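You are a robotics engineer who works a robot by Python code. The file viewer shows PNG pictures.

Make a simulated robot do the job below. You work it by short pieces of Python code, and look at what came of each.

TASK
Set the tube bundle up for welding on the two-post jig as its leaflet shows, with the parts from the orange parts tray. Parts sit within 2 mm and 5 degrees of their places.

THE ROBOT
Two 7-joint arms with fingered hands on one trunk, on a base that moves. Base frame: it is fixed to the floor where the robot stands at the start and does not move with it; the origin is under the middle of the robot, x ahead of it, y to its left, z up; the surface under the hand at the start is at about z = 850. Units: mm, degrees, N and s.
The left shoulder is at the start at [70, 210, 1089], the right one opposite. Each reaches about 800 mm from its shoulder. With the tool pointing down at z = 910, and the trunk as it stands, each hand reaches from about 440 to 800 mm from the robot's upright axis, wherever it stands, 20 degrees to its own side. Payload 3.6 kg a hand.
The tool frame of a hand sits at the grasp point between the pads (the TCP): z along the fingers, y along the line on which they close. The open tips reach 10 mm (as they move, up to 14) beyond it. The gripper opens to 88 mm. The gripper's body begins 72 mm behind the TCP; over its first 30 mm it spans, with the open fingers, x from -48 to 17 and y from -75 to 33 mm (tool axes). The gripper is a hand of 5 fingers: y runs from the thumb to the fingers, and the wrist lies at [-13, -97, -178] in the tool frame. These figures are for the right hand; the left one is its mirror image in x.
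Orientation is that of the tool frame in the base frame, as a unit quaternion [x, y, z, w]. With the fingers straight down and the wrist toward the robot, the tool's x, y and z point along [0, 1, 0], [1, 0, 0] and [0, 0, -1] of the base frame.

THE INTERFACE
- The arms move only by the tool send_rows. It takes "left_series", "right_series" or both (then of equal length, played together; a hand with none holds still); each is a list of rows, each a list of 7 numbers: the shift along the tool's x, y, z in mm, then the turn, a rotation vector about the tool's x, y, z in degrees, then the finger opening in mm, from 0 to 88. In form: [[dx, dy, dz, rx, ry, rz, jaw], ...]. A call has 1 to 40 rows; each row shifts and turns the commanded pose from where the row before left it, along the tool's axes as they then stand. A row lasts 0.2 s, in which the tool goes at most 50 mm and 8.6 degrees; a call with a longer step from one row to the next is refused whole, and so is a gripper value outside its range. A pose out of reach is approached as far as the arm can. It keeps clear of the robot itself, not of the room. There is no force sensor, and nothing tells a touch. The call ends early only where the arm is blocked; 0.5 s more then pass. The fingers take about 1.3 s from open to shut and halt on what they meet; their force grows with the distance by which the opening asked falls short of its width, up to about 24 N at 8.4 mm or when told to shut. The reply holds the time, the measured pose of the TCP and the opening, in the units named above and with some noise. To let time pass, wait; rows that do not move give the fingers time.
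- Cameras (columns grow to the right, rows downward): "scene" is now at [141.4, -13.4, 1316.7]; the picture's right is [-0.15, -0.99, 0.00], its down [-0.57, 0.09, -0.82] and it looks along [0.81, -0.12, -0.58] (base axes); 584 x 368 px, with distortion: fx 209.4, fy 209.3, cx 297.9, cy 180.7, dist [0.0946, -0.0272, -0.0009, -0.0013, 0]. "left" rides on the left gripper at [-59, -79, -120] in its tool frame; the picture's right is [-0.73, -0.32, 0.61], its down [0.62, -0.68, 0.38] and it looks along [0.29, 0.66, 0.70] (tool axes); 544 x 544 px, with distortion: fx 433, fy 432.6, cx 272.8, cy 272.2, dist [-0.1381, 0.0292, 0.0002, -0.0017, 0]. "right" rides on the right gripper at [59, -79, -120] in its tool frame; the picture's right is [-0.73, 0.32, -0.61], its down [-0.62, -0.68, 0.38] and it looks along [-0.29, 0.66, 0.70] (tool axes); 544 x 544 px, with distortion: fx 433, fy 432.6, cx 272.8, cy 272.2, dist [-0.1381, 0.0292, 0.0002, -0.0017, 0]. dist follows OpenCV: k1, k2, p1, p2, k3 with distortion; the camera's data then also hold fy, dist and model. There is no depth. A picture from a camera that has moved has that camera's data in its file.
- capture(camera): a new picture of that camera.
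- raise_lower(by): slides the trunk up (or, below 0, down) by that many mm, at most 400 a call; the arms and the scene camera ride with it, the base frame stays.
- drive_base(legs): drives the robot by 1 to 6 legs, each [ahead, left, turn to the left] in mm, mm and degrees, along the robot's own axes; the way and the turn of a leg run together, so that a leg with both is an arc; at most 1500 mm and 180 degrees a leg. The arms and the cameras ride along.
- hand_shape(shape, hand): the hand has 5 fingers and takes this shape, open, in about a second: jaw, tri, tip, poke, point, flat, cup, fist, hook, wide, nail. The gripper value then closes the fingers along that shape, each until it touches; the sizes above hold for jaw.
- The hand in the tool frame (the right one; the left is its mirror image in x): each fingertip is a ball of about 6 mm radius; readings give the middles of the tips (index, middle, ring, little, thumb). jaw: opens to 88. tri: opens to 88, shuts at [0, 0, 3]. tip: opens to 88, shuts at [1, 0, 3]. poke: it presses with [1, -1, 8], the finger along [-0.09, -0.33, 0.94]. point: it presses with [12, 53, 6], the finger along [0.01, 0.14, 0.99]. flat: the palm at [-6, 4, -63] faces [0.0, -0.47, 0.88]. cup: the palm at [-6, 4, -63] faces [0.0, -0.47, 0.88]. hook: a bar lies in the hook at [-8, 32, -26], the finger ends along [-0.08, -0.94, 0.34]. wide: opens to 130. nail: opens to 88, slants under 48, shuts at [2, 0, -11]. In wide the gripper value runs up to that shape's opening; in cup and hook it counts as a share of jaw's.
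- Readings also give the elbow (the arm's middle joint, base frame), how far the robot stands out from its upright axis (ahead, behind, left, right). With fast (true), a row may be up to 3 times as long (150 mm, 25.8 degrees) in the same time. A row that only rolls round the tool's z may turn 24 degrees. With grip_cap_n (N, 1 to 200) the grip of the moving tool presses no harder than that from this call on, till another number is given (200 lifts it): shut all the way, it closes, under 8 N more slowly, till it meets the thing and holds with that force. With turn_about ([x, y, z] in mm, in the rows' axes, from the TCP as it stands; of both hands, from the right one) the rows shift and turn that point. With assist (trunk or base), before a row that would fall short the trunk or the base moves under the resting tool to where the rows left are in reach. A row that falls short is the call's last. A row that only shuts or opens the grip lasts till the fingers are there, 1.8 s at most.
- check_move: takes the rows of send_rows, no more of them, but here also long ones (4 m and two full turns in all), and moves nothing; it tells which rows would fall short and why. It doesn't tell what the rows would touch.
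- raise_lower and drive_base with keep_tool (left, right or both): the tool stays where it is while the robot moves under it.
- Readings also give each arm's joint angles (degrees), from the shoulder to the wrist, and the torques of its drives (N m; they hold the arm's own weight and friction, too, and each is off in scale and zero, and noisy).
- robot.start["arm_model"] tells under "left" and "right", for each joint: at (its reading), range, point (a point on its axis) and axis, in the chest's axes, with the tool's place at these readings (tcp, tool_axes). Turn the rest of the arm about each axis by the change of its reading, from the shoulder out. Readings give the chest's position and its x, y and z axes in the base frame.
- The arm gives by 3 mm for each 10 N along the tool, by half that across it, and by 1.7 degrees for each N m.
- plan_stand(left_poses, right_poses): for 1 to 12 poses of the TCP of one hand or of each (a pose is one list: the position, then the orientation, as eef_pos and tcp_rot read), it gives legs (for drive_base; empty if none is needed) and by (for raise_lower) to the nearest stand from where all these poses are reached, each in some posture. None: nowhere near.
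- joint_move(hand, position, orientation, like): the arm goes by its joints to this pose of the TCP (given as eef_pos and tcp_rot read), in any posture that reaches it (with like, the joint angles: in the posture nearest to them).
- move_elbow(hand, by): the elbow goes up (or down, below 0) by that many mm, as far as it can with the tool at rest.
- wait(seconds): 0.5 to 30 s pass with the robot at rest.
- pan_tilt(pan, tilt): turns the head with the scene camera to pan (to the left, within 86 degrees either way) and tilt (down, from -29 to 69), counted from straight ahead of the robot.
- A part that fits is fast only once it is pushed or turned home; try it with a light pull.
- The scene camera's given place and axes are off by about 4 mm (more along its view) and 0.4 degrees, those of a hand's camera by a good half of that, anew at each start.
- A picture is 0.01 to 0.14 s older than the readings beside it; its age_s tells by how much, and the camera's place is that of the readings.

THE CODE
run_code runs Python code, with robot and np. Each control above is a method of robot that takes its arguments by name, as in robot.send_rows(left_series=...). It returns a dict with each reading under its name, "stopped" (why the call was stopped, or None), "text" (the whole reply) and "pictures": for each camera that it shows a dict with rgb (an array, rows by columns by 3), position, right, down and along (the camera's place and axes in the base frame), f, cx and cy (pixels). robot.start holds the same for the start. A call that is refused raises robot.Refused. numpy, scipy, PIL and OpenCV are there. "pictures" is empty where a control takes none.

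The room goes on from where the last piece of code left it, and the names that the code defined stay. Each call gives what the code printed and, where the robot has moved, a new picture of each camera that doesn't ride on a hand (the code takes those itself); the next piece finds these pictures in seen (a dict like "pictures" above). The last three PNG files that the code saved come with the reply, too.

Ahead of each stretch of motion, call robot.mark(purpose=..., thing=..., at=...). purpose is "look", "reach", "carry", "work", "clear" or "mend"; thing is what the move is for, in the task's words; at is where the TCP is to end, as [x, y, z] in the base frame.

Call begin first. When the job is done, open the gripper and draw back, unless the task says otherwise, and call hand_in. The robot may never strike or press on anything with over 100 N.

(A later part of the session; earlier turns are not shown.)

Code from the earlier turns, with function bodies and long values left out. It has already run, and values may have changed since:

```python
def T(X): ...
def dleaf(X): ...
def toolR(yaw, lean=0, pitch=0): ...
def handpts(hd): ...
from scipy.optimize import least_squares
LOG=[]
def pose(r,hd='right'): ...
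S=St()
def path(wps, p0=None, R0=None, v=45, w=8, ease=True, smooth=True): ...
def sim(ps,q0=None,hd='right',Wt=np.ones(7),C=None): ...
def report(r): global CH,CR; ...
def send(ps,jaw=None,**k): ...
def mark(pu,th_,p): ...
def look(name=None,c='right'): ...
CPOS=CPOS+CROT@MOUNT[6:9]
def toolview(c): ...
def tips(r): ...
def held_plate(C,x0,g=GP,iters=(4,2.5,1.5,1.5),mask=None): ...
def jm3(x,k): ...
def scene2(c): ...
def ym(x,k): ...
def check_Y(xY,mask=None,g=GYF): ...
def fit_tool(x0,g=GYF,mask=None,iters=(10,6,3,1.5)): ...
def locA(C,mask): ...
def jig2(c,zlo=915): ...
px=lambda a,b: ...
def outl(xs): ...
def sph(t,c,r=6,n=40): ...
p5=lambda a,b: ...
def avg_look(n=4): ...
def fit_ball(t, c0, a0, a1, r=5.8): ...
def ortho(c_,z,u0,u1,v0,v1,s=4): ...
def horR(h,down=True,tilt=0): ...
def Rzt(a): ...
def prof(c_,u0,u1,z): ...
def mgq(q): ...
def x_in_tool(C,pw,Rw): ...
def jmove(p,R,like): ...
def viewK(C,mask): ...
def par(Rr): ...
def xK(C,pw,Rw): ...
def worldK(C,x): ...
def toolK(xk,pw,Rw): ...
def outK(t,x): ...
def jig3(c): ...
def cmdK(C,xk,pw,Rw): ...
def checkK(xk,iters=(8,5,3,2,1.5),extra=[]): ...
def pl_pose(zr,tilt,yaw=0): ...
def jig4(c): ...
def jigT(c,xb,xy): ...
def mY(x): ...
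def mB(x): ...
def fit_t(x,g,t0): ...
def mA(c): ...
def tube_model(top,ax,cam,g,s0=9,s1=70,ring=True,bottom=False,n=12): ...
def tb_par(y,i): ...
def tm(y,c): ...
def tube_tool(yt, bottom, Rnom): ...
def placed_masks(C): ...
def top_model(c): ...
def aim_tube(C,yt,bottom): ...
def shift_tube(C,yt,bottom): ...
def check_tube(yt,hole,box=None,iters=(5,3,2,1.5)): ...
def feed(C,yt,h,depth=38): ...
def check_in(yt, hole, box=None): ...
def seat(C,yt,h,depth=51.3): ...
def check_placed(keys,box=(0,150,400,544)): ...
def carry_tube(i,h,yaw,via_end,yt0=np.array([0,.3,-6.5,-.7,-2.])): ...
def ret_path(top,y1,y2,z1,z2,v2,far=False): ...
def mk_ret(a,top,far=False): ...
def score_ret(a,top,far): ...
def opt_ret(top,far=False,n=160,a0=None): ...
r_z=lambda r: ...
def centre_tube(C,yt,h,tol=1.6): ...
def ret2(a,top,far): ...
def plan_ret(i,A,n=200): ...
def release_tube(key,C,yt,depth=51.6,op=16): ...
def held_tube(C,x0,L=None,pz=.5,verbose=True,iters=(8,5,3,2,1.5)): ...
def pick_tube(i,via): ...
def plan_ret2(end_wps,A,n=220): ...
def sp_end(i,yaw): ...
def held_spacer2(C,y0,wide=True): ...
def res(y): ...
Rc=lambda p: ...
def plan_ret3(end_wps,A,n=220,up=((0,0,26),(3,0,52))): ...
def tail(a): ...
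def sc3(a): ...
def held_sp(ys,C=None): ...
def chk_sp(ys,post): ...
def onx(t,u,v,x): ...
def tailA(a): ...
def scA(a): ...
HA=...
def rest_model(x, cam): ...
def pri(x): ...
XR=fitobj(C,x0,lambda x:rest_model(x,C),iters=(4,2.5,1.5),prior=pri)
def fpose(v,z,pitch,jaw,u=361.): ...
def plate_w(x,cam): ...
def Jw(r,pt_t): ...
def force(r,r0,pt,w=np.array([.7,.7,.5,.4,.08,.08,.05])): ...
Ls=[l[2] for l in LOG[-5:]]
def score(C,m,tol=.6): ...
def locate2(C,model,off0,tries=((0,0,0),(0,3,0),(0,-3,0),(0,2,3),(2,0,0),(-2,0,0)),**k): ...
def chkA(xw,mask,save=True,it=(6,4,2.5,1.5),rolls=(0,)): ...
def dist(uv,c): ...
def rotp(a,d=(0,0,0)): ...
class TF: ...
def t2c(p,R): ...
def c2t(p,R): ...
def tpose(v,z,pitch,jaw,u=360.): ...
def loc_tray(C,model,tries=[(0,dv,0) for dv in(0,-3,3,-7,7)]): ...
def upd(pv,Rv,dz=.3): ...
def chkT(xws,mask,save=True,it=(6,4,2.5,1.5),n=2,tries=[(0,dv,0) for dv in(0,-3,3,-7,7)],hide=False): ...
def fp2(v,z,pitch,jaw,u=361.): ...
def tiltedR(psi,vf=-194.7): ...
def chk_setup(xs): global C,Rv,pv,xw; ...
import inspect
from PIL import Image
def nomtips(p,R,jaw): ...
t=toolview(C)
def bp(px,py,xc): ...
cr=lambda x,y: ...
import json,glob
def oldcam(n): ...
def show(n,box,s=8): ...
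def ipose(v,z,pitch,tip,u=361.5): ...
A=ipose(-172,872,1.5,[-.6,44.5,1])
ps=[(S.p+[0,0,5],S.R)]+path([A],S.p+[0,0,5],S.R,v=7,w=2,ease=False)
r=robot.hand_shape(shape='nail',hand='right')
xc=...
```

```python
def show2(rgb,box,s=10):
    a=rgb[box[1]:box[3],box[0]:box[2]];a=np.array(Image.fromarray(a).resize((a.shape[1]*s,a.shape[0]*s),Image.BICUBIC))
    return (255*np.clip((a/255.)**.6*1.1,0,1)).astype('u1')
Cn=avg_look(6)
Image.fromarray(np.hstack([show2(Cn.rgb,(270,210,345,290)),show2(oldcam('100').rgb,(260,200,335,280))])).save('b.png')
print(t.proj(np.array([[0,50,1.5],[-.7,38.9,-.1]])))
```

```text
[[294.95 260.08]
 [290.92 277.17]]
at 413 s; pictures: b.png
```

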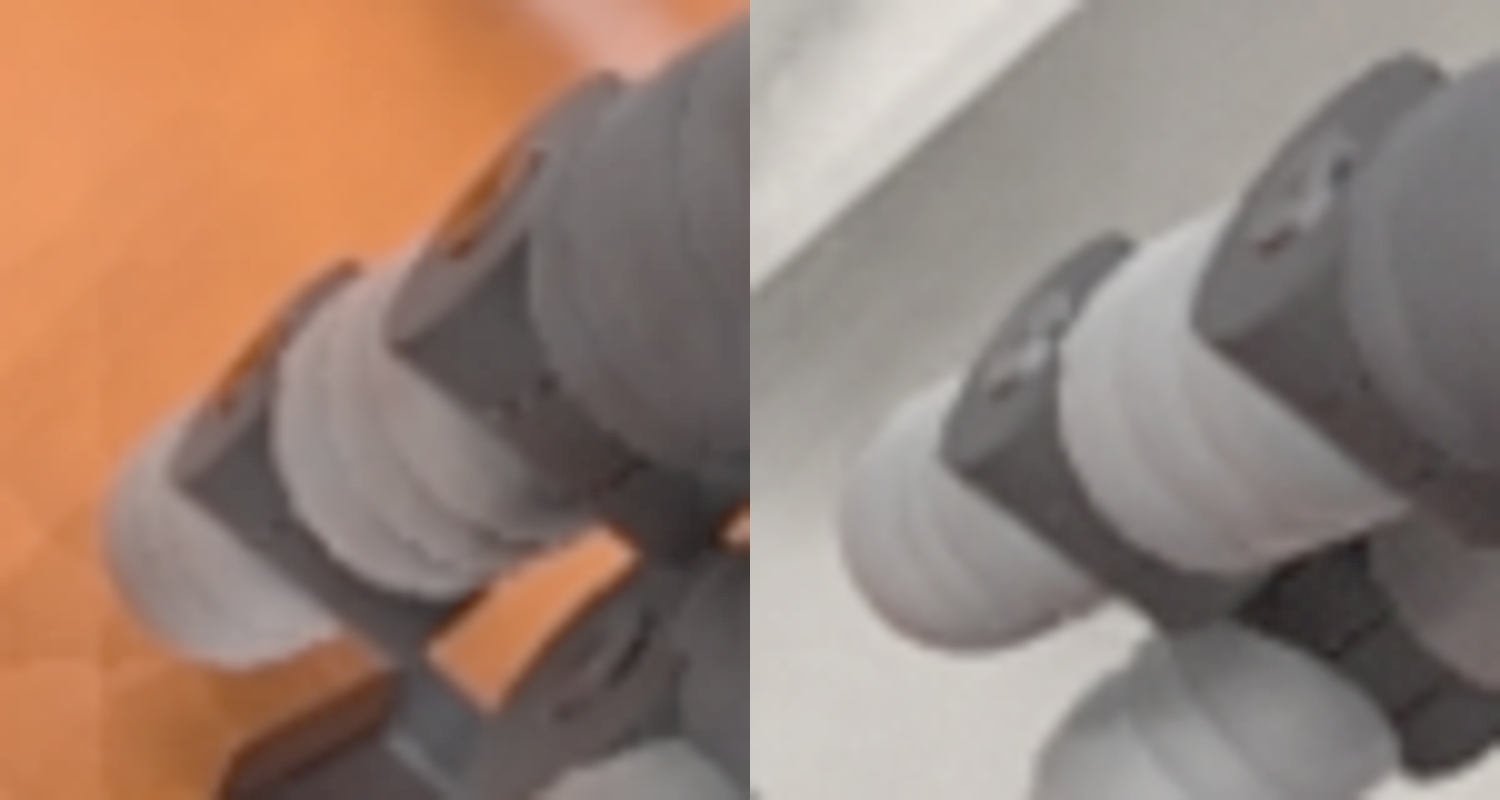

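```python
TF.pc=S.p.copy();TF.pt=TF.pc+[-4.3,23.6,-.2];TF.phi=2.2
TH_=[.4,-42.2,0];IX_=[-.3,41.5,.4]
P1=ipose(-253,866,0,TH_,361);P2=ipose(-252,860.3,0,TH_,361);P3=ipose(-226,860.3,0,TH_,364)
P4=ipose(-157,860,2,IX_,361.5);P5=ipose(-164.3,859.5,2,IX_,361.5);P6=ipose(-164,856.6,2,IX_,361.5)
mark('mend','second steel plate',P3[0])
ps=path([P1],v=6,w=.8,ease=False)+path([P2],*P1,v=3,ease=False)+path([P3],*P2,v=5.5)
js=[71]*len(ps)
r=send(ps,js,grip_cap_n=8);print(tips(r))
C,xw,pv,Rv=chkT([np.array([366.9,-194.6,859.4,0,0,1.2]),np.array([366.9,-197,859.4,0,0,1.2])],HA)
```

```text
t 415.4 stop None tcp [ 365.89 -208.95  862.  ] d [-0.65 -1.59  1.5 ] dR [-0.   0.3 -0.1] open 71.1
 q [63.7, 42.1, -104.9, 60.4, -43.9, 31.3, 102.8] elb [ 222.67 -473.23 1219.1 ] cl [ 52. 150.] chest [-228.4  -289.73 1335.8 ] tq [12.49, -0.1, 1.86, 1.69, 0.0, -0.1, 0.0]
["right joints allow a turn about the tool's z of: [30.0, -30.0]"]
[[0.2, 42.0, 3.0], [-8.5, -2.2, -40.5], [0.5, -43.8, 1.5]]
locate n 44 med 0.12 d [ 0.03 -0.11 -3.23  0.07  0.24  0.31] | tcp [ 362.78 -185.52  862.95] off [-3.77 21.83  2.45] [ 0.39  0.29 -2.47]
plate (199, array([ 369.24, -195.84,  859.94,   -0.04,   -0.04,    0.97]))
tips world [[361.8, -143.5, 860.2], [371.5, -187.9, 903.4], [363.0, -229.3, 861.1]]
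tips in plate [[-6.5, 52.4, 0.3], [2.4, 7.9, 43.5], [-6.8, -33.4, 1.2]]
at 415 s; pictures: scene, a.png
```

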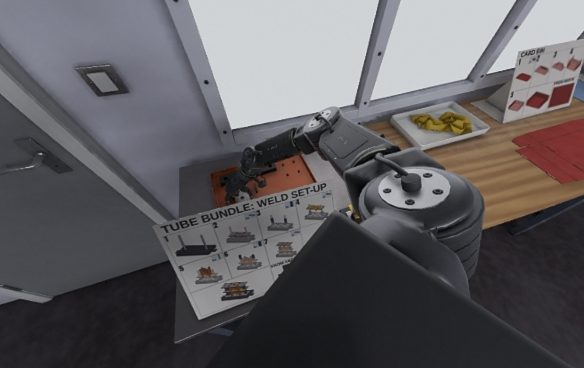

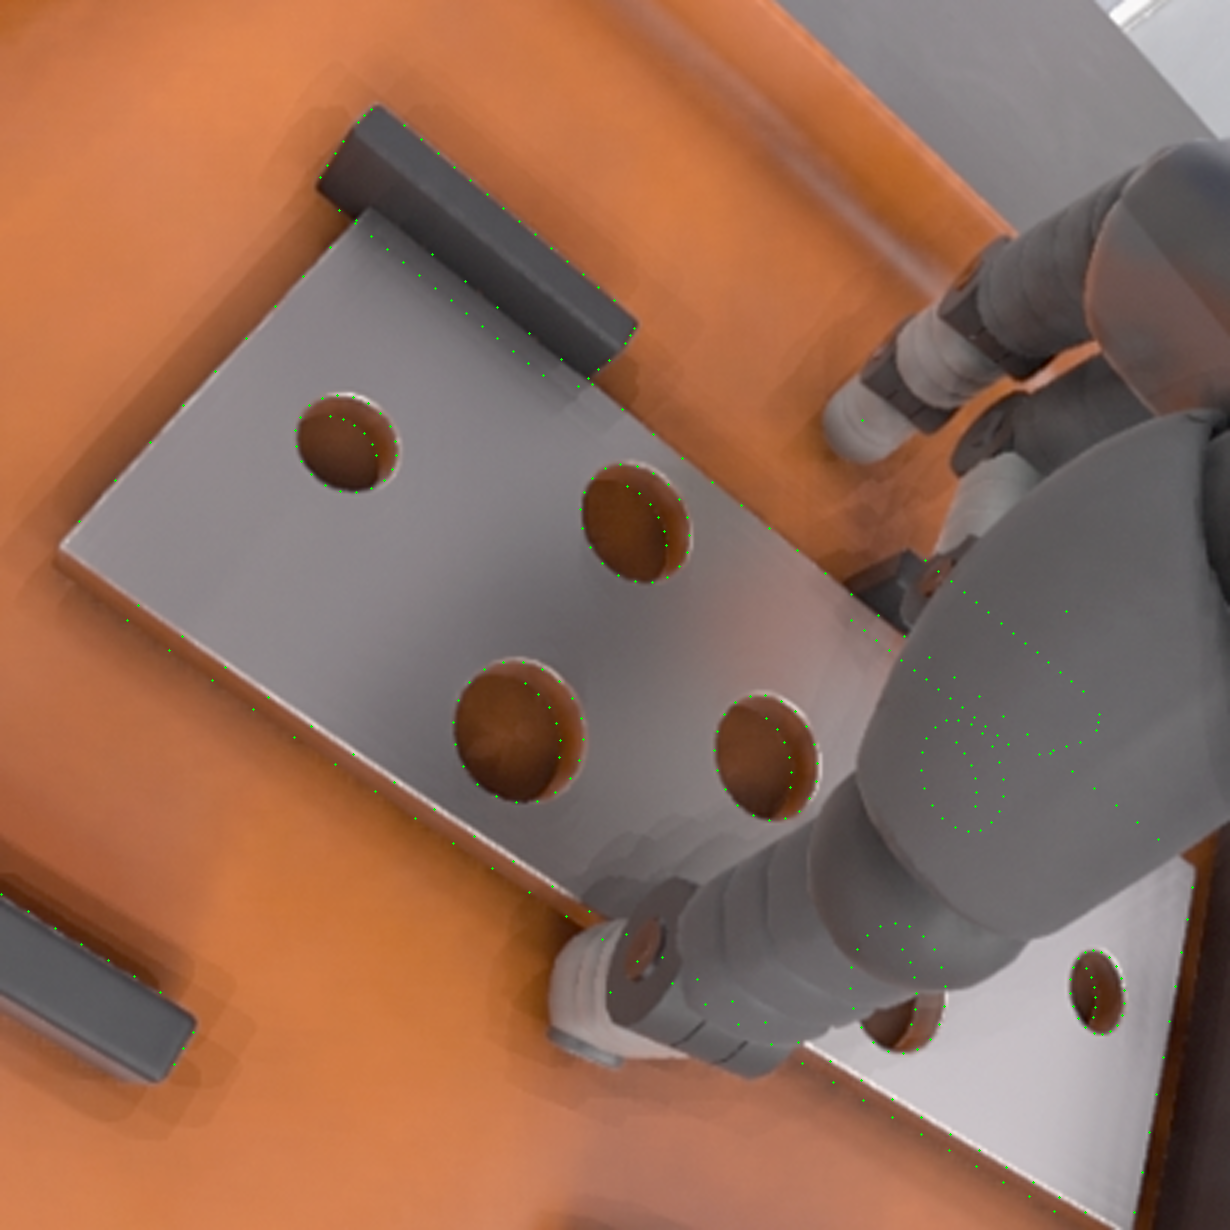

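```python
TF.pc=S.p.copy();TF.pt=TF.pc+[-3.4,23.0,.3];TF.phi=2.4
IX_=[0,40.2,1.5]
P4=ipose(-155,860.3,1.5,IX_,362);P5=ipose(-165,859.6,1.5,IX_,362);P6=ipose(-164.5,856.3,1.5,IX_,362)
mark('mend','second steel plate',P6[0])
ps=path([P4],v=5,w=.75,ease=False)+path([P5],*P4,v=3.5,ease=False)+[P5,P6]
r=send(ps,[68]*len(ps),grip_cap_n=8);print(tips(r));force(r,Ls[0],[0,40,5])
C,xw,pv,Rv=chkT([np.array([369.2,-197.5,859.4,0,0,1.2]),np.array([369.2,-196,859.4,0,0,1.2])],HA)
```

```text
t 417.5 stop None tcp [ 365.51 -225.79  863.7 ] d [-1.62  1.84  5.15] dR [ 1.  -0.1  0.1] open 70.7
 q [64.0, 44.6, -105.4, 62.4, -44.5, 31.3, 102.3] elb [ 224.4  -483.09 1226.2 ] cl [ 54. 149.] chest [-229.28 -288.6  1334.6 ] tq [5.33, 2.4, -0.68, -0.6, -0.74, 0.45, -0.13]
["right joints allow a turn about the tool's z of: [30.0, -40.0]"]
[[-0.2, 35.0, 3.0], [-8.1, -1.3, -49.5], [-0.1, -29.0, 3.0]]
F on world [ -0.5  -1.  -12.9] sd [0.3 0.9 1.2] res [-3.1   2.14  1.35  0.42  0.08 -0.04 -0.  ]
locate n 77 med 0.2 d [ 1.4  -0.44 -3.22  0.46 -0.    0.  ] | tcp [ 361.97 -202.01  862.42] off [-5.16 25.62  3.87] [ 1.2   0.11 -2.  ]
plate (179, array([ 369.25, -197.62,  857.85,    0.05,    0.15,    1.81]))
tips world [[361.2, -167.0, 859.2], [370.1, -202.8, 911.9], [362.9, -231.0, 859.6]]
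tips in plate [[-7.1, 30.8, 1.3], [0.6, -5.2, 54.1], [-7.4, -33.2, 1.7]]
at 417 s; pictures: scene, a.png
```

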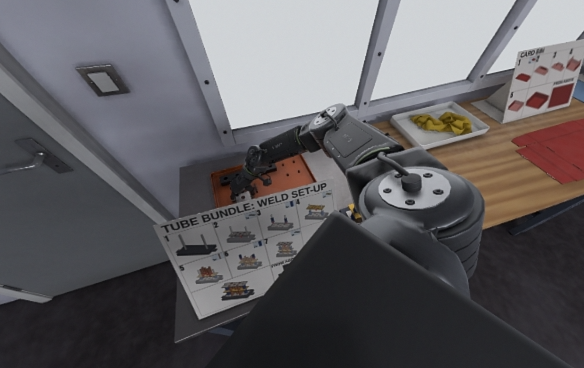

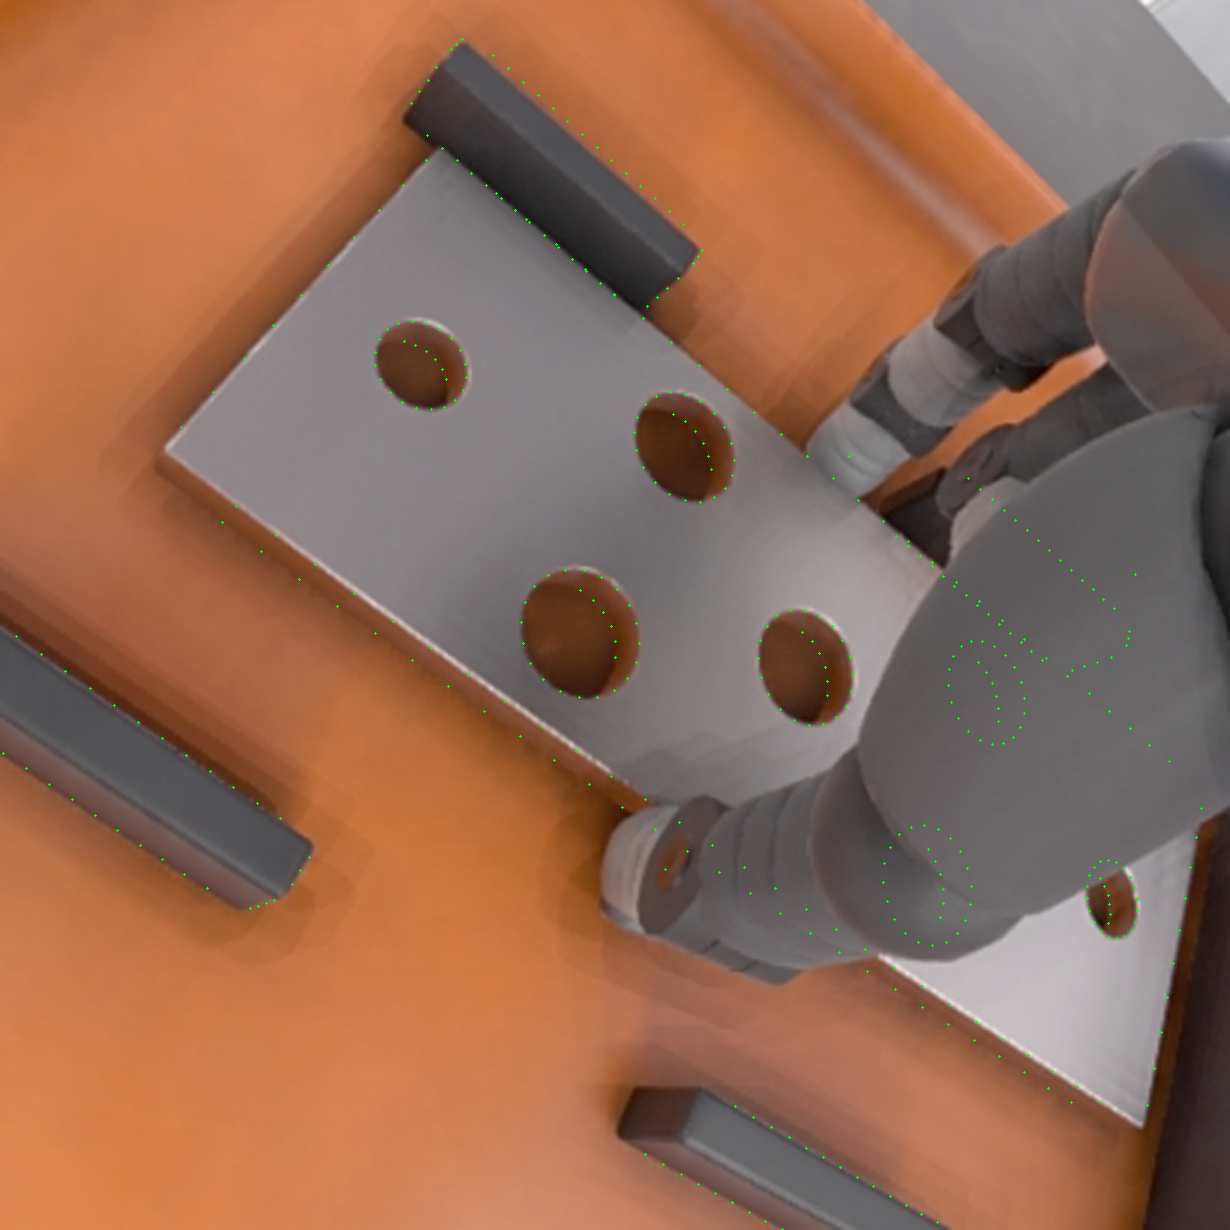

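```python
Cn=avg_look(6);t=toolview(Cn)
im=show2(Cn.rgb,(255,235,335,315),12);im=np.ascontiguousarray(im)
import cv2
def circ3(c,r):
    c=np.array(c,float);d=c-CPOS;d/=np.linalg.norm(d);a=np.cross(d,[1,0,0]);a/=np.linalg.norm(a);b=np.cross(d,a)
    th=np.linspace(0,2*np.pi,40)[:,None];return c+r*(np.cos(th)*a+np.sin(th)*b)
for P_ in (circ3([-.2,35,3],5.7),np.array([[-.2,35,3]])):
    for q in t.proj(P_):cv2.circle(im,(int((q[0]+.5-255)*12),int((q[1]+.5-235)*12)),3,(0,255,0),-1)
Image.fromarray(im).save('b.png')
xc,tt=held_plate(Cn,x_in_tool(pv,Rv,xw) if False else np.r_[Rv.T@(xw[:3]-pv),0,0,0],mask=HA);print(xc)
```

```text
Traceback (most recent call last):
  File "code263", line 10, in <module>
    xc,tt=held_plate(Cn,x_in_tool(pv,Rv,xw) if False else np.r_[Rv.T@(xw[:3]-pv),0,0,0],mask=HA);print(xc)
          ~~~~~~~~~~^^^^^^^^^^^^^^^^^^^^^^^^^^^^^^^^^^^^^^^^^^^^^^^^^^^^^^^^^^^^^^^^^^^^^^^^^^^^
  File "code49", line 4, in held_plate
    t=toolview(C);t.mask=polymask([HANDP] if mask is None else mask);t.vis=[0,1,0,0]
                         ~~~~~~~~^^^^^^^^^^^^^^^^^^^^^^^^^^^^^^^^^^^
  File "code15", line 63, in polymask
    for p in polys: cv2.fillPoly(m,[np.round(np.array(p)/s).astype('i4')],1)
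                    ~~~~~~~~~~~~^^^^^^^^^^^^^^^^^^^^^^^^^^^^^^^^^^^^^^^^^^^^
cv2.error: OpenCV(4.12.0) /io/opencv/modules/imgproc/src/drawing.cpp:2426: error: (-215:Assertion failed) p.checkVector(2, CV_32S) > 0 in function 'fillPoly'
at 417 s; pictures: b.png
```

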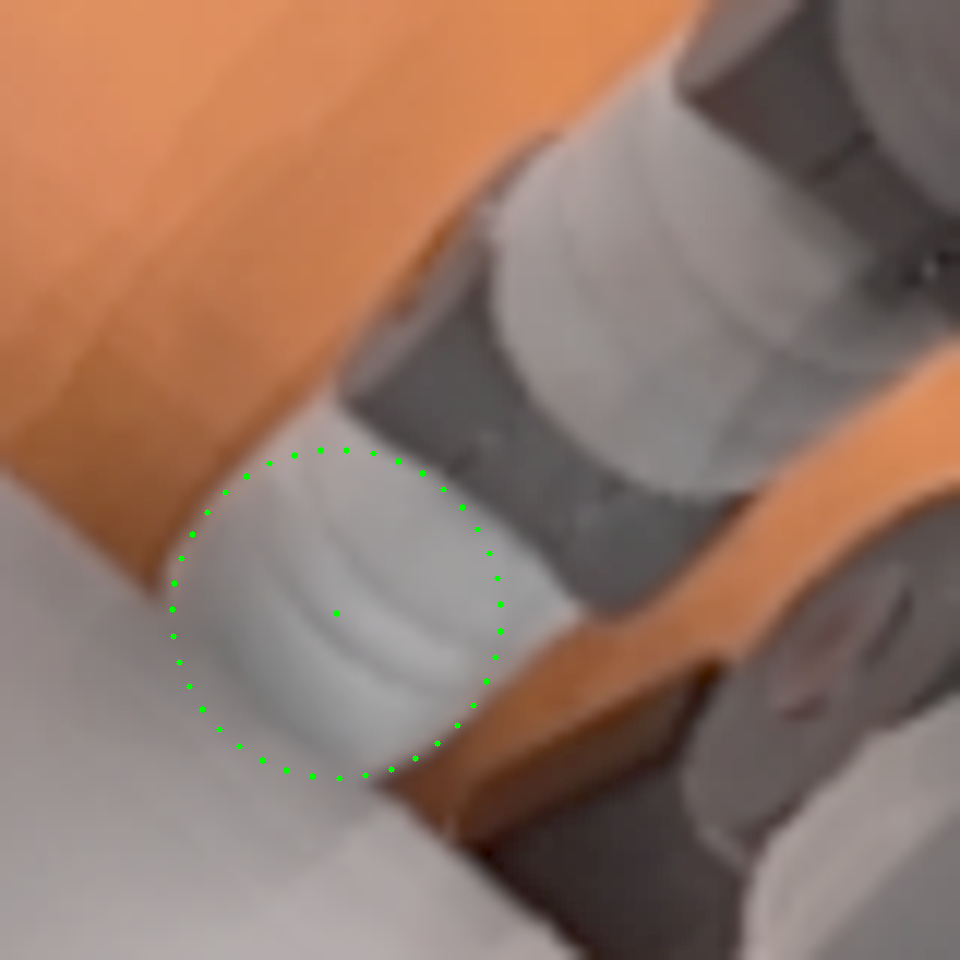

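```python
IX_=[0,40.7,2.0]
Q1=(S.p+[0,0,4],S.R);Q2=ipose(-160.5,863,1.0,IX_,362.5)
mark('mend','second steel plate',Q2[0]);print(Q2[0]-S.p)
r=send([Q1,Q2,Q2,Q2],[76,76,69,69],grip_cap_n=8);print(r['right_fingertips'])
C,xw,pv,Rv=chkT([np.array([369.2,-197.5,859.4,0,0,1.8])],HA)
```

```text
[0.36 3.51 6.86]
t 418.7 stop None tcp [ 367.28 -226.64  865.1 ] d [-0.21 -2.52 -0.31] dR [0.2 0.1 0.1] open 69.4
 q [64.6, 44.6, -106.1, 62.9, -45.0, 31.3, 103.3] elb [ 222.97 -483.85 1226.2 ] cl [ 57. 150.] chest [-226.52 -289.37 1335.7 ] tq [14.75, 1.48, 2.95, 0.47, 0.28, 0.1, 0.01]
["right joints allow a turn about the tool's z of: [30.0, -40.0]"]
[[-0.5, 41.0, 1.7], [-8.3, -2.4, -38.9], [-21.1, -6.5, -47.0], [-29.5, -6.9, -51.8], [-1.7, -41.3, 1.3]]
locate n 88 med 0.19 d [-1.61  1.6   0.24  0.51  0.16 -0.01] | tcp [ 362.82 -201.38  864.57] off [-4.67 22.74 -0.84] [ 0.6   0.12 -2.1 ]
plate (183, array([ 369.19, -198.05,  859.28,    0.26,   -0.07,    1.63]))
tips world [[362.2, -160.4, 862.6], [371.2, -203.3, 903.5], [365.6, -242.6, 863.6]]
tips in plate [[-5.9, 37.9, 3.1], [2.0, -5.1, 44.2], [-4.8, -44.4, 4.5]]
at 419 s; pictures: scene, a.png
```

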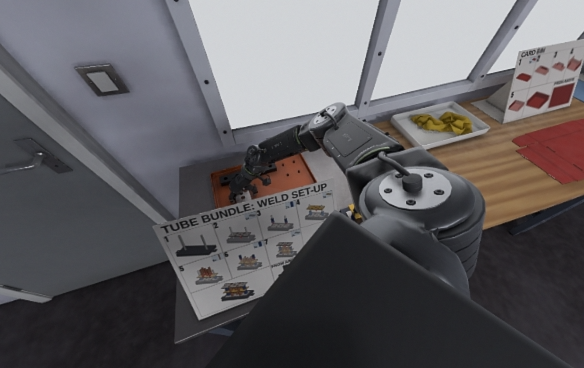

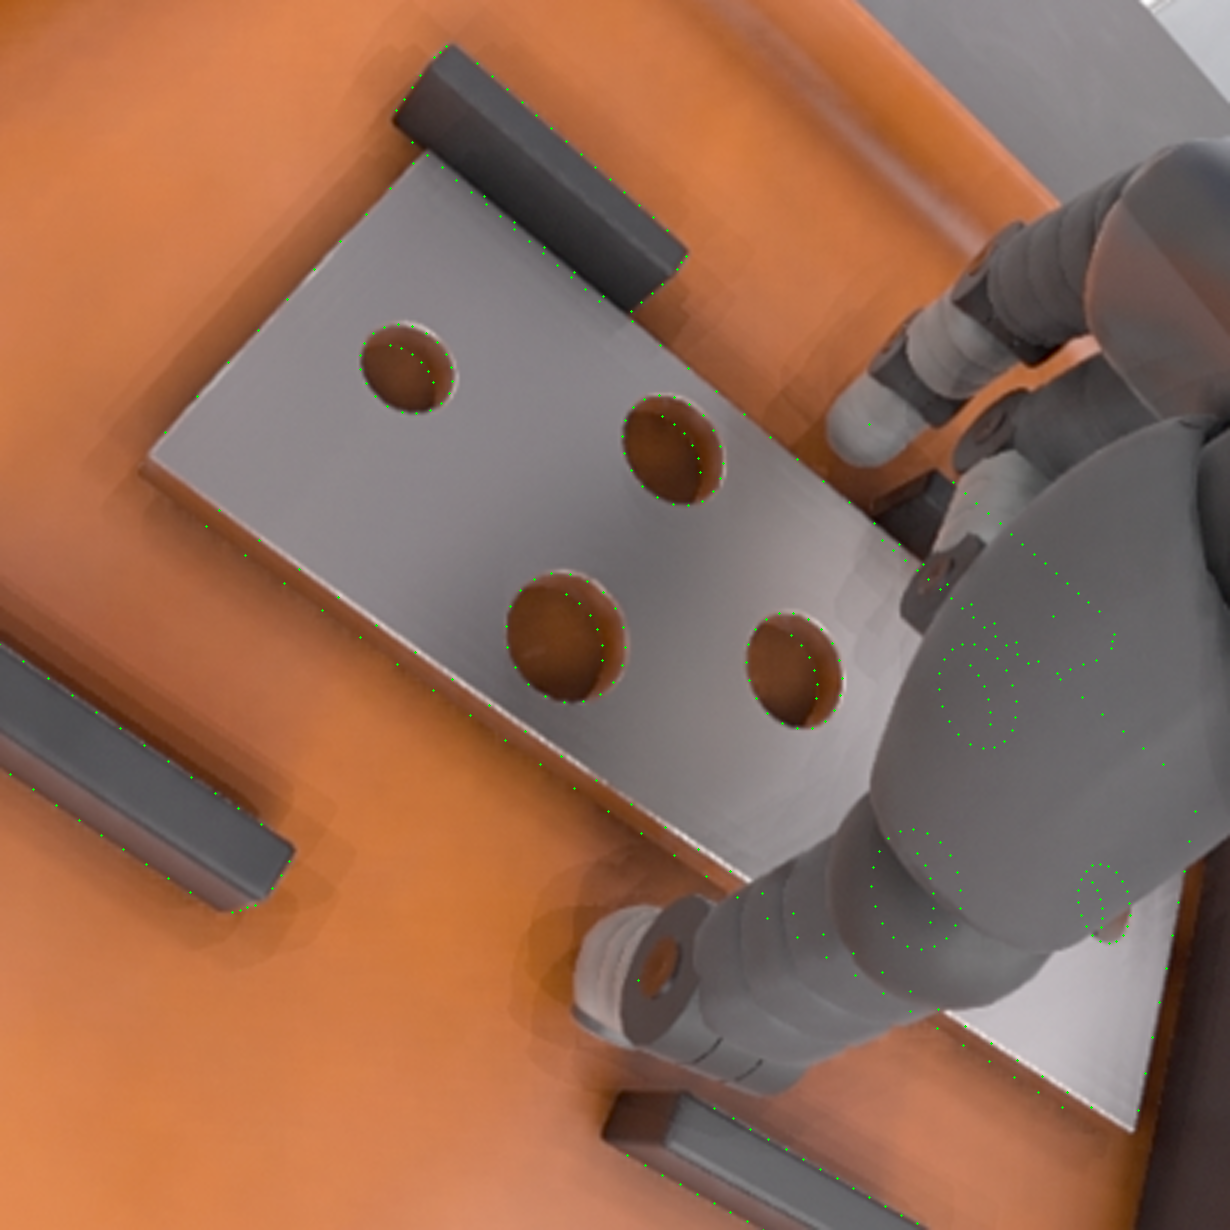

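```python
TF.pc=S.p.copy();TF.pt=TF.pc+[-4.5,25.0,-.4];TF.phi=2.15
IX_=[0,44.5,2.3]
Q=[ipose(-161,862,1.2,IX_,362.5),ipose(-164,860.3,1.2,IX_,362.5),ipose(-165,859.5,1.2,IX_,362.5),ipose(-165,856.3,1.2,IX_,362.5),ipose(-166.5,856.0,1.2,IX_,362.5)]
mark('mend','second steel plate',Q[-1][0]);print(Q[0][0]-S.p)
r=send(Q,[77]*5,grip_cap_n=8);print(tips(r));force(r,Ls[0],[0,44,5])
C,xw,pv,Rv=chkT([np.array([369.2,-198,859.4,0,0,1.7])],HA)
```

```text
[ 0.72 -6.28  0.22]
t 420.3 stop None tcp [ 368.01 -234.74  861.1 ] d [-0.4   1.17  1.47] dR [ 0.5 -0.1 -0. ] open 74.7
 q [63.4, 45.7, -104.9, 62.7, -44.1, 31.5, 101.5] elb [ 221.55 -491.56 1224.9 ] cl [ 54. 151.] chest [-227.52 -288.38 1335.6 ] tq [11.43, 2.81, 1.58, 0.42, -0.17, 0.25, -0.02]
["right joints allow a turn about the tool's z of: [30.0, -40.0]"]
[[0.2, 47.6, 2.1], [-8.3, -2.4, -38.9], [0.1, -45.0, 2.2]]
F on world [-0.5 -1.6 -3.4] sd [0.3 0.9 1.2] res [-1.55  2.16  0.6   1.12 -0.   -0.06  0.04]
locate n 91 med 0.14 d [ 0.1   0.21 -1.92  0.27  0.49  0.1 ] | tcp [ 363.63 -211.24  861.49] off [-4.78 24.66  1.85] [ 1.19  0.04 -2.33]
plate (166, array([ 369.2 , -198.23,  859.55,    0.39,   -0.18,    1.67]))
tips world [[362.5, -163.7, 859.4], [372.0, -213.5, 900.4], [364.4, -256.2, 859.3]]
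tips in plate [[-5.6, 34.8, -0.4], [2.4, -15.1, 40.9], [-6.5, -57.8, 0.2]]
at 420 s; pictures: scene, a.png
```

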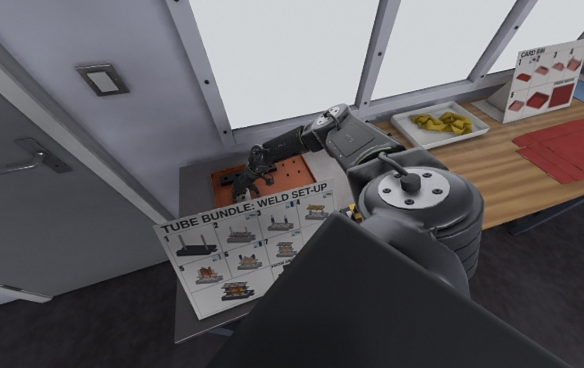

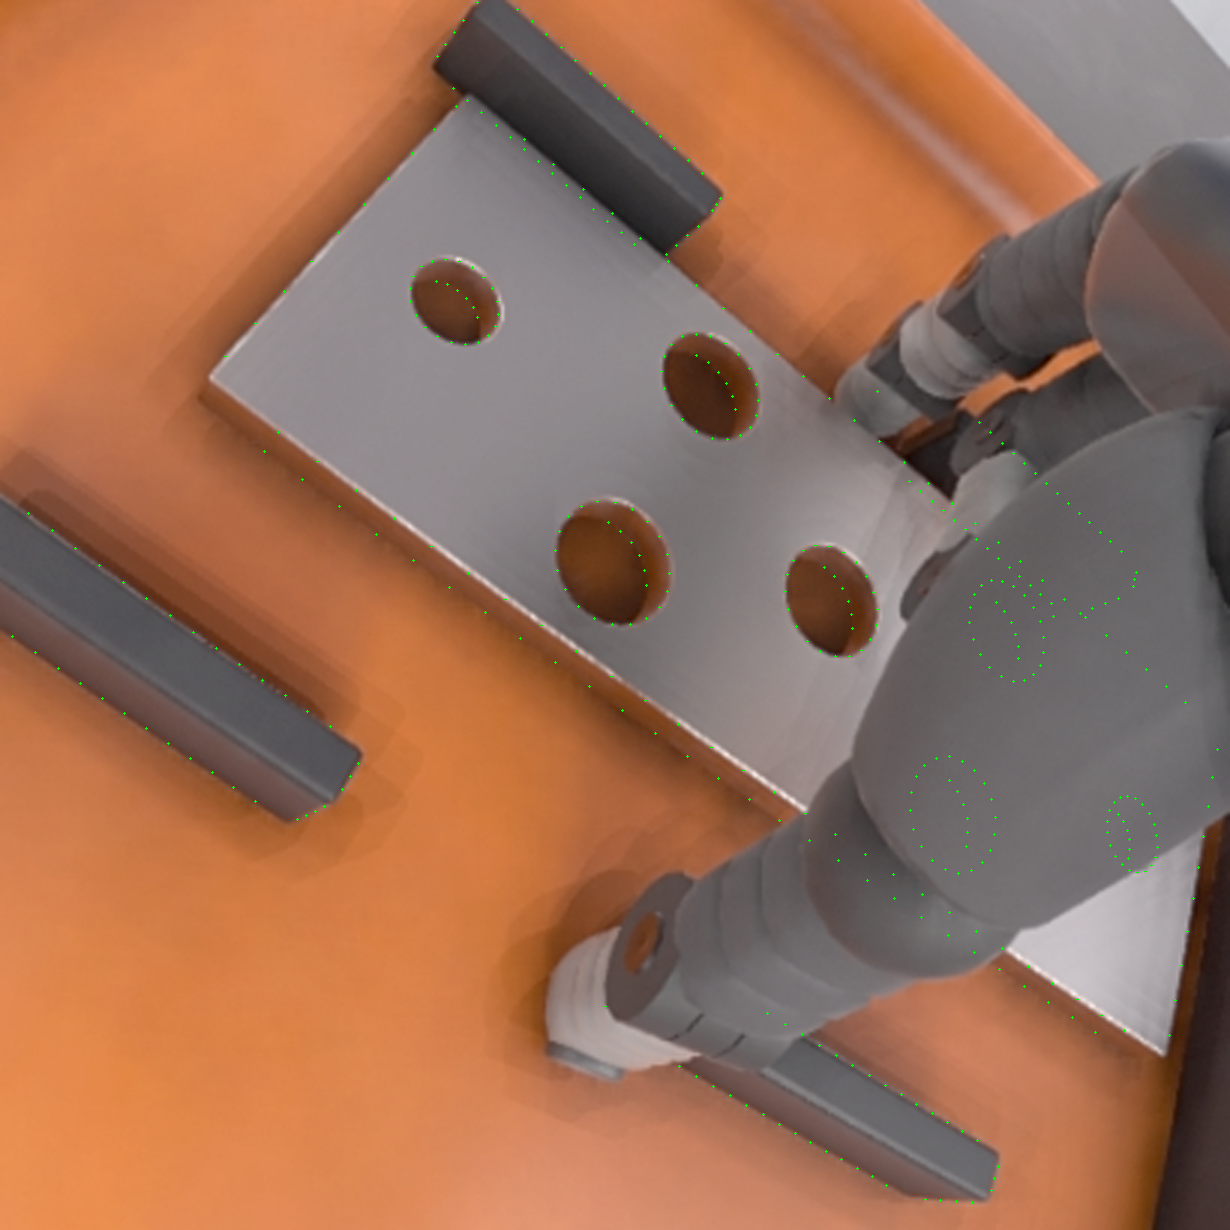

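```python
q1=ipose(-166.7,855.3,2.4,IX_,362.5)
r=send([q1,q1,q1,q1],[77,77,77,32],grip_cap_n=6);print(tips(r));force(r,Ls[0],[0,44,5])
C,xw,pv,Rv=chkT([np.array([369.2,-198.3,859.4,0,0,1.7]),np.array([369.2,-203,859.4,0,0,1.7]),np.array([369.2,-212,859.4,0,0,2])],HA)
```

```text
t 423.1 stop None tcp [ 368.15 -236.43  859.  ] d [-0.26 -0.4  -0.86] dR [ 0.   0.2 -0.3] open 32.6
 q [64.6, 45.1, -107.0, 62.8, -45.6, 31.1, 104.0] elb [ 222.45 -488.79 1228.4 ] cl [ 57. 151.] chest [-226.81 -289.25 1336.  ] tq [15.21, 2.1, 3.14, 0.76, 0.25, 0.04, 0.07]
["right joints allow a turn about the tool's z of: [30.0, -40.0]"]
[[0.9, 22.3, -10.5], [-6.9, -2.3, -40.2], [0.9, -22.3, -11.5]]
F on world [-0.1 -0.8  1.7] sd [0.3 0.9 1.2] res [-0.56  1.73  0.17  1.12 -0.04 -0.05  0.09]
locate n 102 med 0.13 d [-2.05  2.15 -1.13  0.3   0.46  0.19] | tcp [ 363.42 -212.89  859.14] off [-5.   23.13 -0.72] [ 0.66  0.17 -2.36]
plate (171, array([ 369.47, -212.79,  859.4 ,    0.31,   -0.12,    5.6 ]))
tips world [[362.1, -190.3, 869.0], [370.4, -213.8, 899.4], [362.9, -234.8, 871.3]]
tips in plate [[-5.1, 23.1, 9.4], [0.9, -0.9, 40.0], [-8.6, -21.2, 12.0]]
at 423 s; pictures: scene, a.png
```

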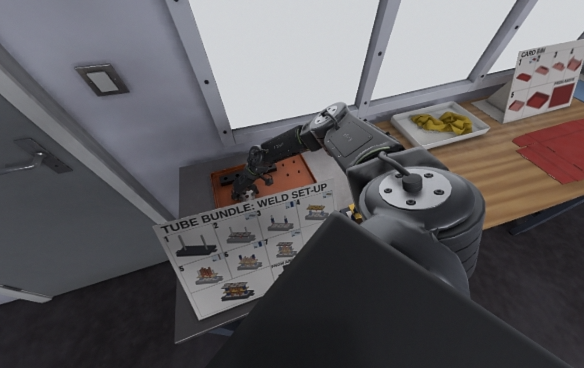

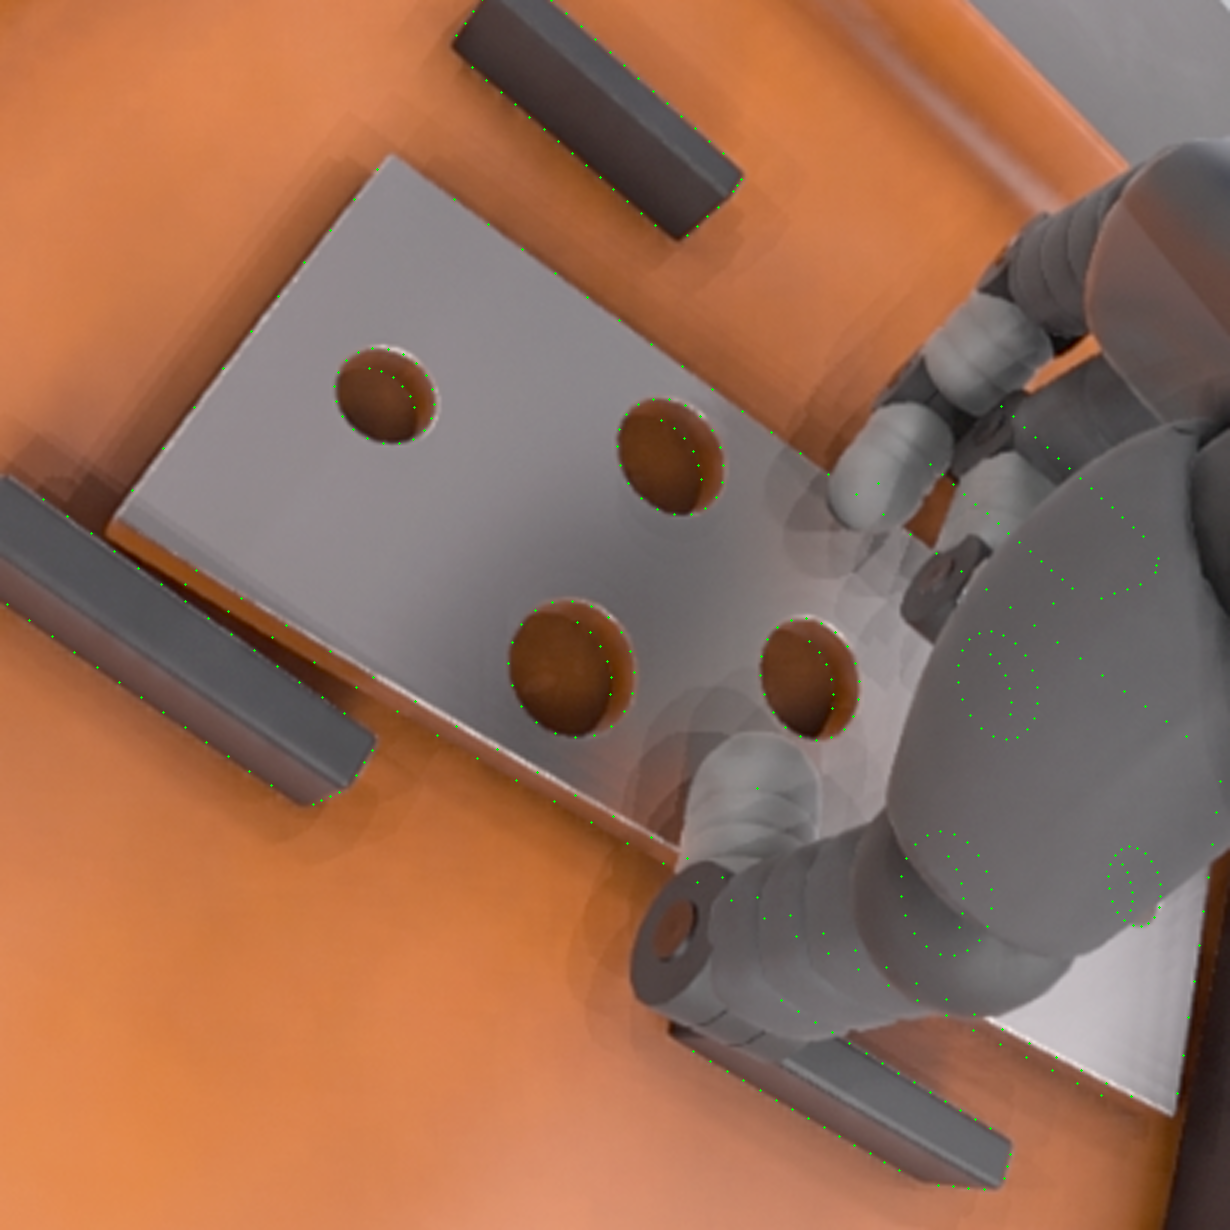

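```python
fs=sorted(glob.glob('pics/*_right.json'),key=lambda f:int(f[5:].split('_')[0]))
sel=[]
for f in fs[-70:]:
    j=json.load(open(f));sel.append((f[5:].split('_')[0],np.round(T(j['position'])).tolist()))
print(sel[-50:])
```

```text
[('829', [305.0, -298.0, 994.0]), ('831', [308.0, -319.0, 977.0]), ('832', [308.0, -319.0, 977.0]), ('835', [307.0, -317.0, 980.0]), ('836', [307.0, -317.0, 980.0]), ('839', [307.0, -316.0, 979.0]), ('840', [307.0, -316.0, 979.0]), ('843', [308.0, -312.0, 980.0]), ('844', [308.0, -312.0, 980.0]), ('847', [308.0, -311.0, 980.0]), ('848', [308.0, -311.0, 980.0]), ('851', [305.0, -297.0, 990.0]), ('852', [305.0, -297.0, 990.0]), ('855', [307.0, -321.0, 978.0]), ('856', [307.0, -321.0, 978.0]), ('859', [308.0, -317.0, 979.0]), ('860', [308.0, -317.0, 979.0]), ('863', [307.0, -316.0, 978.0]), ('864', [307.0, -316.0, 978.0]), ('867', [307.0, -317.0, 979.0]), ('868', [307.0, -317.0, 979.0]), ('871', [307.0, -314.0, 981.0]), ('872', [307.0, -314.0, 981.0]), ('875', [307.0, -302.0, 989.0]), ('876', [307.0, -302.0, 989.0]), ('880', [309.0, -320.0, 995.0]), ('882', [309.0, -320.0, 995.0]), ('883', [309.0, -320.0, 995.0]), ('884', [309.0, -320.0, 995.0]), ('885', [309.0, -320.0, 995.0]), ('886', [309.0, -320.0, 995.0]), ('887', [309.0, -320.0, 995.0]), ('888', [309.0, -320.0, 995.0]), ('889', [309.0, -320.0, 995.0]), ('891', [310.0, -291.0, 981.0]), ('892', [310.0, -291.0, 981.0]), ('895', [311.0, -307.0, 984.0]), ('896', [311.0, -307.0, 984.0]), ('898', [311.0, -307.0, 984.0]), ('899', [311.0, -307.0, 984.0]), ('900', [311.0, -307.0, 984.0]), ('901', [311.0, -307.0, 984.0]), ('902', [311.0, -307.0, 984.0]), ('903', [311.0, -307.0, 984.0]), ('905', [313.0, -306.0, 985.0]), ('906', [313.0, -306.0, 985.0]), ('909', [311.0, -317.0, 982.0]), ('910',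 [311.0, -317.0, 982.0]), ('913', [312.0, -313.0, 982.0]), ('914', [312.0, -313.0, 982.0])]
at 423 s; pictures: none, as the robot has not moved
```

```python
A1=np.mean([oldcam(str(n)).rgb for n in range(882,890)],0).astype('u1')
A2=np.mean([oldcam(str(n)).rgb for n in range(898,904)],0).astype('u1')
i1=np.ascontiguousarray(show2(A1,(165,440,245,520),10));i2=np.ascontiguousarray(show2(A2,(190,385,270,465),10))
for im,c,o in ((i1,[0,-50.2,1],(165,440)),(i2,[0,-29,3],(190,385))):
    for P_,col in ((circ3(c,6.6),(0,255,0)),(np.array([c]),(0,255,0)),(np.array(c)+np.arange(1,9)[:,None]*[1,0,0],(255,0,0)),(np.array(c)+np.arange(1,9)[:,None]*[0,-1,0],(255,255,0)),(np.array(c)+np.arange(1,9)[:,None]*[0,0,1],(0,0,255))):
        for q in t.proj(P_):cv2.circle(im,(int((q[0]+.5-o[0])*10),int((q[1]+.5-o[1])*10)),3,col,-1)
Image.fromarray(np.hstack([i1,i2])).save('b.png')
```

```text
at 423 s; pictures: b.png
```

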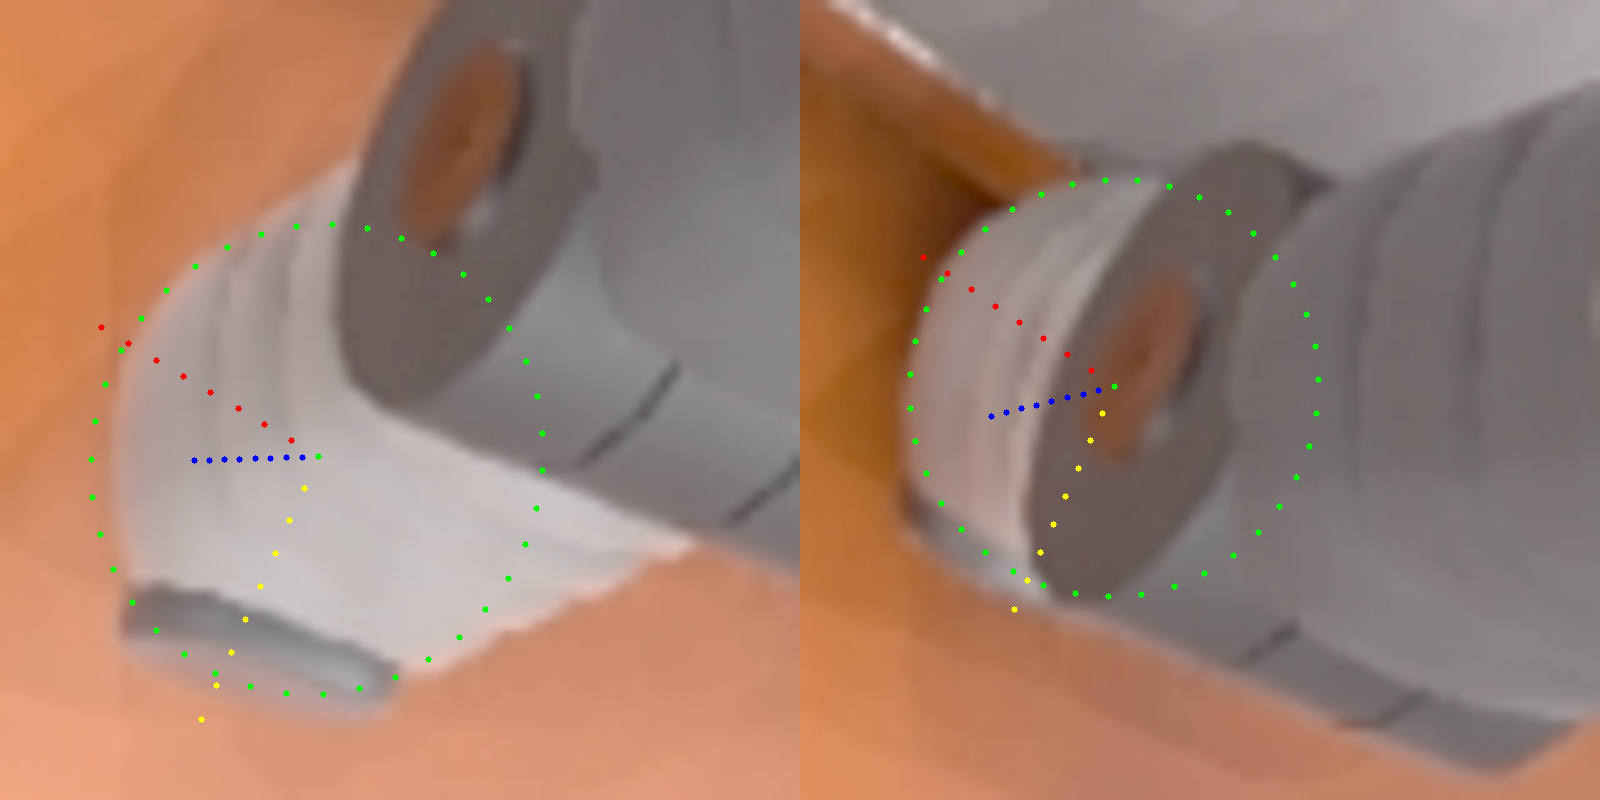

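```python
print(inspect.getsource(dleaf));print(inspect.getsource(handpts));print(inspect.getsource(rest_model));print(XR)
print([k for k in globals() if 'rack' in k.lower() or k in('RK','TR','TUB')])
for yaw in (1.3,8,14):
    for pitch in (0,-13):
        pt=np.array([400,-208,862+(24 if pitch else 0)]);pc_,Rc_=t2c(pt,toolR(yaw,0,pitch))
        ps=path([(S.p+[10,0,25],None),(pc_+[0,0,15],Rc_),(pc_,Rc_)])
        o=sim(ps);print(yaw,pitch,o[-1][0].round(),'err',max(x[1] for x in o).round(1),'cl',o[-1][2][0].round(),o[-1][2][1].round(),'min',np.min([x[2] for x in o],0).round(),'elb',o[-1][3].round())
for i in (107,115,122):print(LOG[i][0],LOG[i][2]['right_joint angles'],T(LOG[i][2]['right_elbow']),T(LOG[i][2]['chest position']))
```

```text
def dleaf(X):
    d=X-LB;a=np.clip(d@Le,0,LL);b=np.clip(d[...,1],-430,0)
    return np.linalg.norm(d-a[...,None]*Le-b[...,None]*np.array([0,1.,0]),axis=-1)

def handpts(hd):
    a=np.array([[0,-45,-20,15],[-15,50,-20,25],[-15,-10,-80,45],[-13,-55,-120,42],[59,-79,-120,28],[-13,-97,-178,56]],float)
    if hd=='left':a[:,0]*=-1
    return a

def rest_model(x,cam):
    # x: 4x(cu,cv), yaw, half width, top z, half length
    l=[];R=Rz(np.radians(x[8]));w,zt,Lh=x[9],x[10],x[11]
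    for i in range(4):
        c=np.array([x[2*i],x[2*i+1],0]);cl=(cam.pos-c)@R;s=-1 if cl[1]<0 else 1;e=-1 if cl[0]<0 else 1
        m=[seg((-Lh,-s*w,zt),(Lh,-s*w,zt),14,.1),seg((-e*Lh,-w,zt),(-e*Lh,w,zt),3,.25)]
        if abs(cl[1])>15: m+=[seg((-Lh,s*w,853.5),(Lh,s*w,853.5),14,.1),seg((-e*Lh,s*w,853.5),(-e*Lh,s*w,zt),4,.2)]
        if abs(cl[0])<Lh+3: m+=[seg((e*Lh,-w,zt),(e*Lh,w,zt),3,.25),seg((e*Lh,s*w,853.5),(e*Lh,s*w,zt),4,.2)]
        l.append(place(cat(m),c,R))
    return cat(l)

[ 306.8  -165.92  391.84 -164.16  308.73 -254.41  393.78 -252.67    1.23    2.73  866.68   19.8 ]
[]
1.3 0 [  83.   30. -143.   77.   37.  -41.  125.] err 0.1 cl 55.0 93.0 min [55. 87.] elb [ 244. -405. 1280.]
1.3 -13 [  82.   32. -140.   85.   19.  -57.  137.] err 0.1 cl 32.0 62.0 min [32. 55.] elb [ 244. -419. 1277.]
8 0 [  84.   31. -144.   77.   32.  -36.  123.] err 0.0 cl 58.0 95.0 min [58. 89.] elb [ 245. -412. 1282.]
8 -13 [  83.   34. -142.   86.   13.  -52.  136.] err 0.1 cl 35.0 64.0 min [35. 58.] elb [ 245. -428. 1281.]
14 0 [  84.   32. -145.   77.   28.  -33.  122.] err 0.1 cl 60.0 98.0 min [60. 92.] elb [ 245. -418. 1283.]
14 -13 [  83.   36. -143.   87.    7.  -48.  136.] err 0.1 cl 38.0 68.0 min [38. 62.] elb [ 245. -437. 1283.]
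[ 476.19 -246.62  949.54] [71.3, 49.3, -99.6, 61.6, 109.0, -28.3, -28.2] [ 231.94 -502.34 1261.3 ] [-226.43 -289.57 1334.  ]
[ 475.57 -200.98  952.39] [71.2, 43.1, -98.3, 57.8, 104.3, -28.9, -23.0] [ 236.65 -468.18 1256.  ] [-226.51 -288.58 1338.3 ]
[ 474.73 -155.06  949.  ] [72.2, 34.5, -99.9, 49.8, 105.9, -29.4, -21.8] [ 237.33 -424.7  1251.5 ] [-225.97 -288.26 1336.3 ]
at 423 s; pictures: none, as the robot has not moved
```

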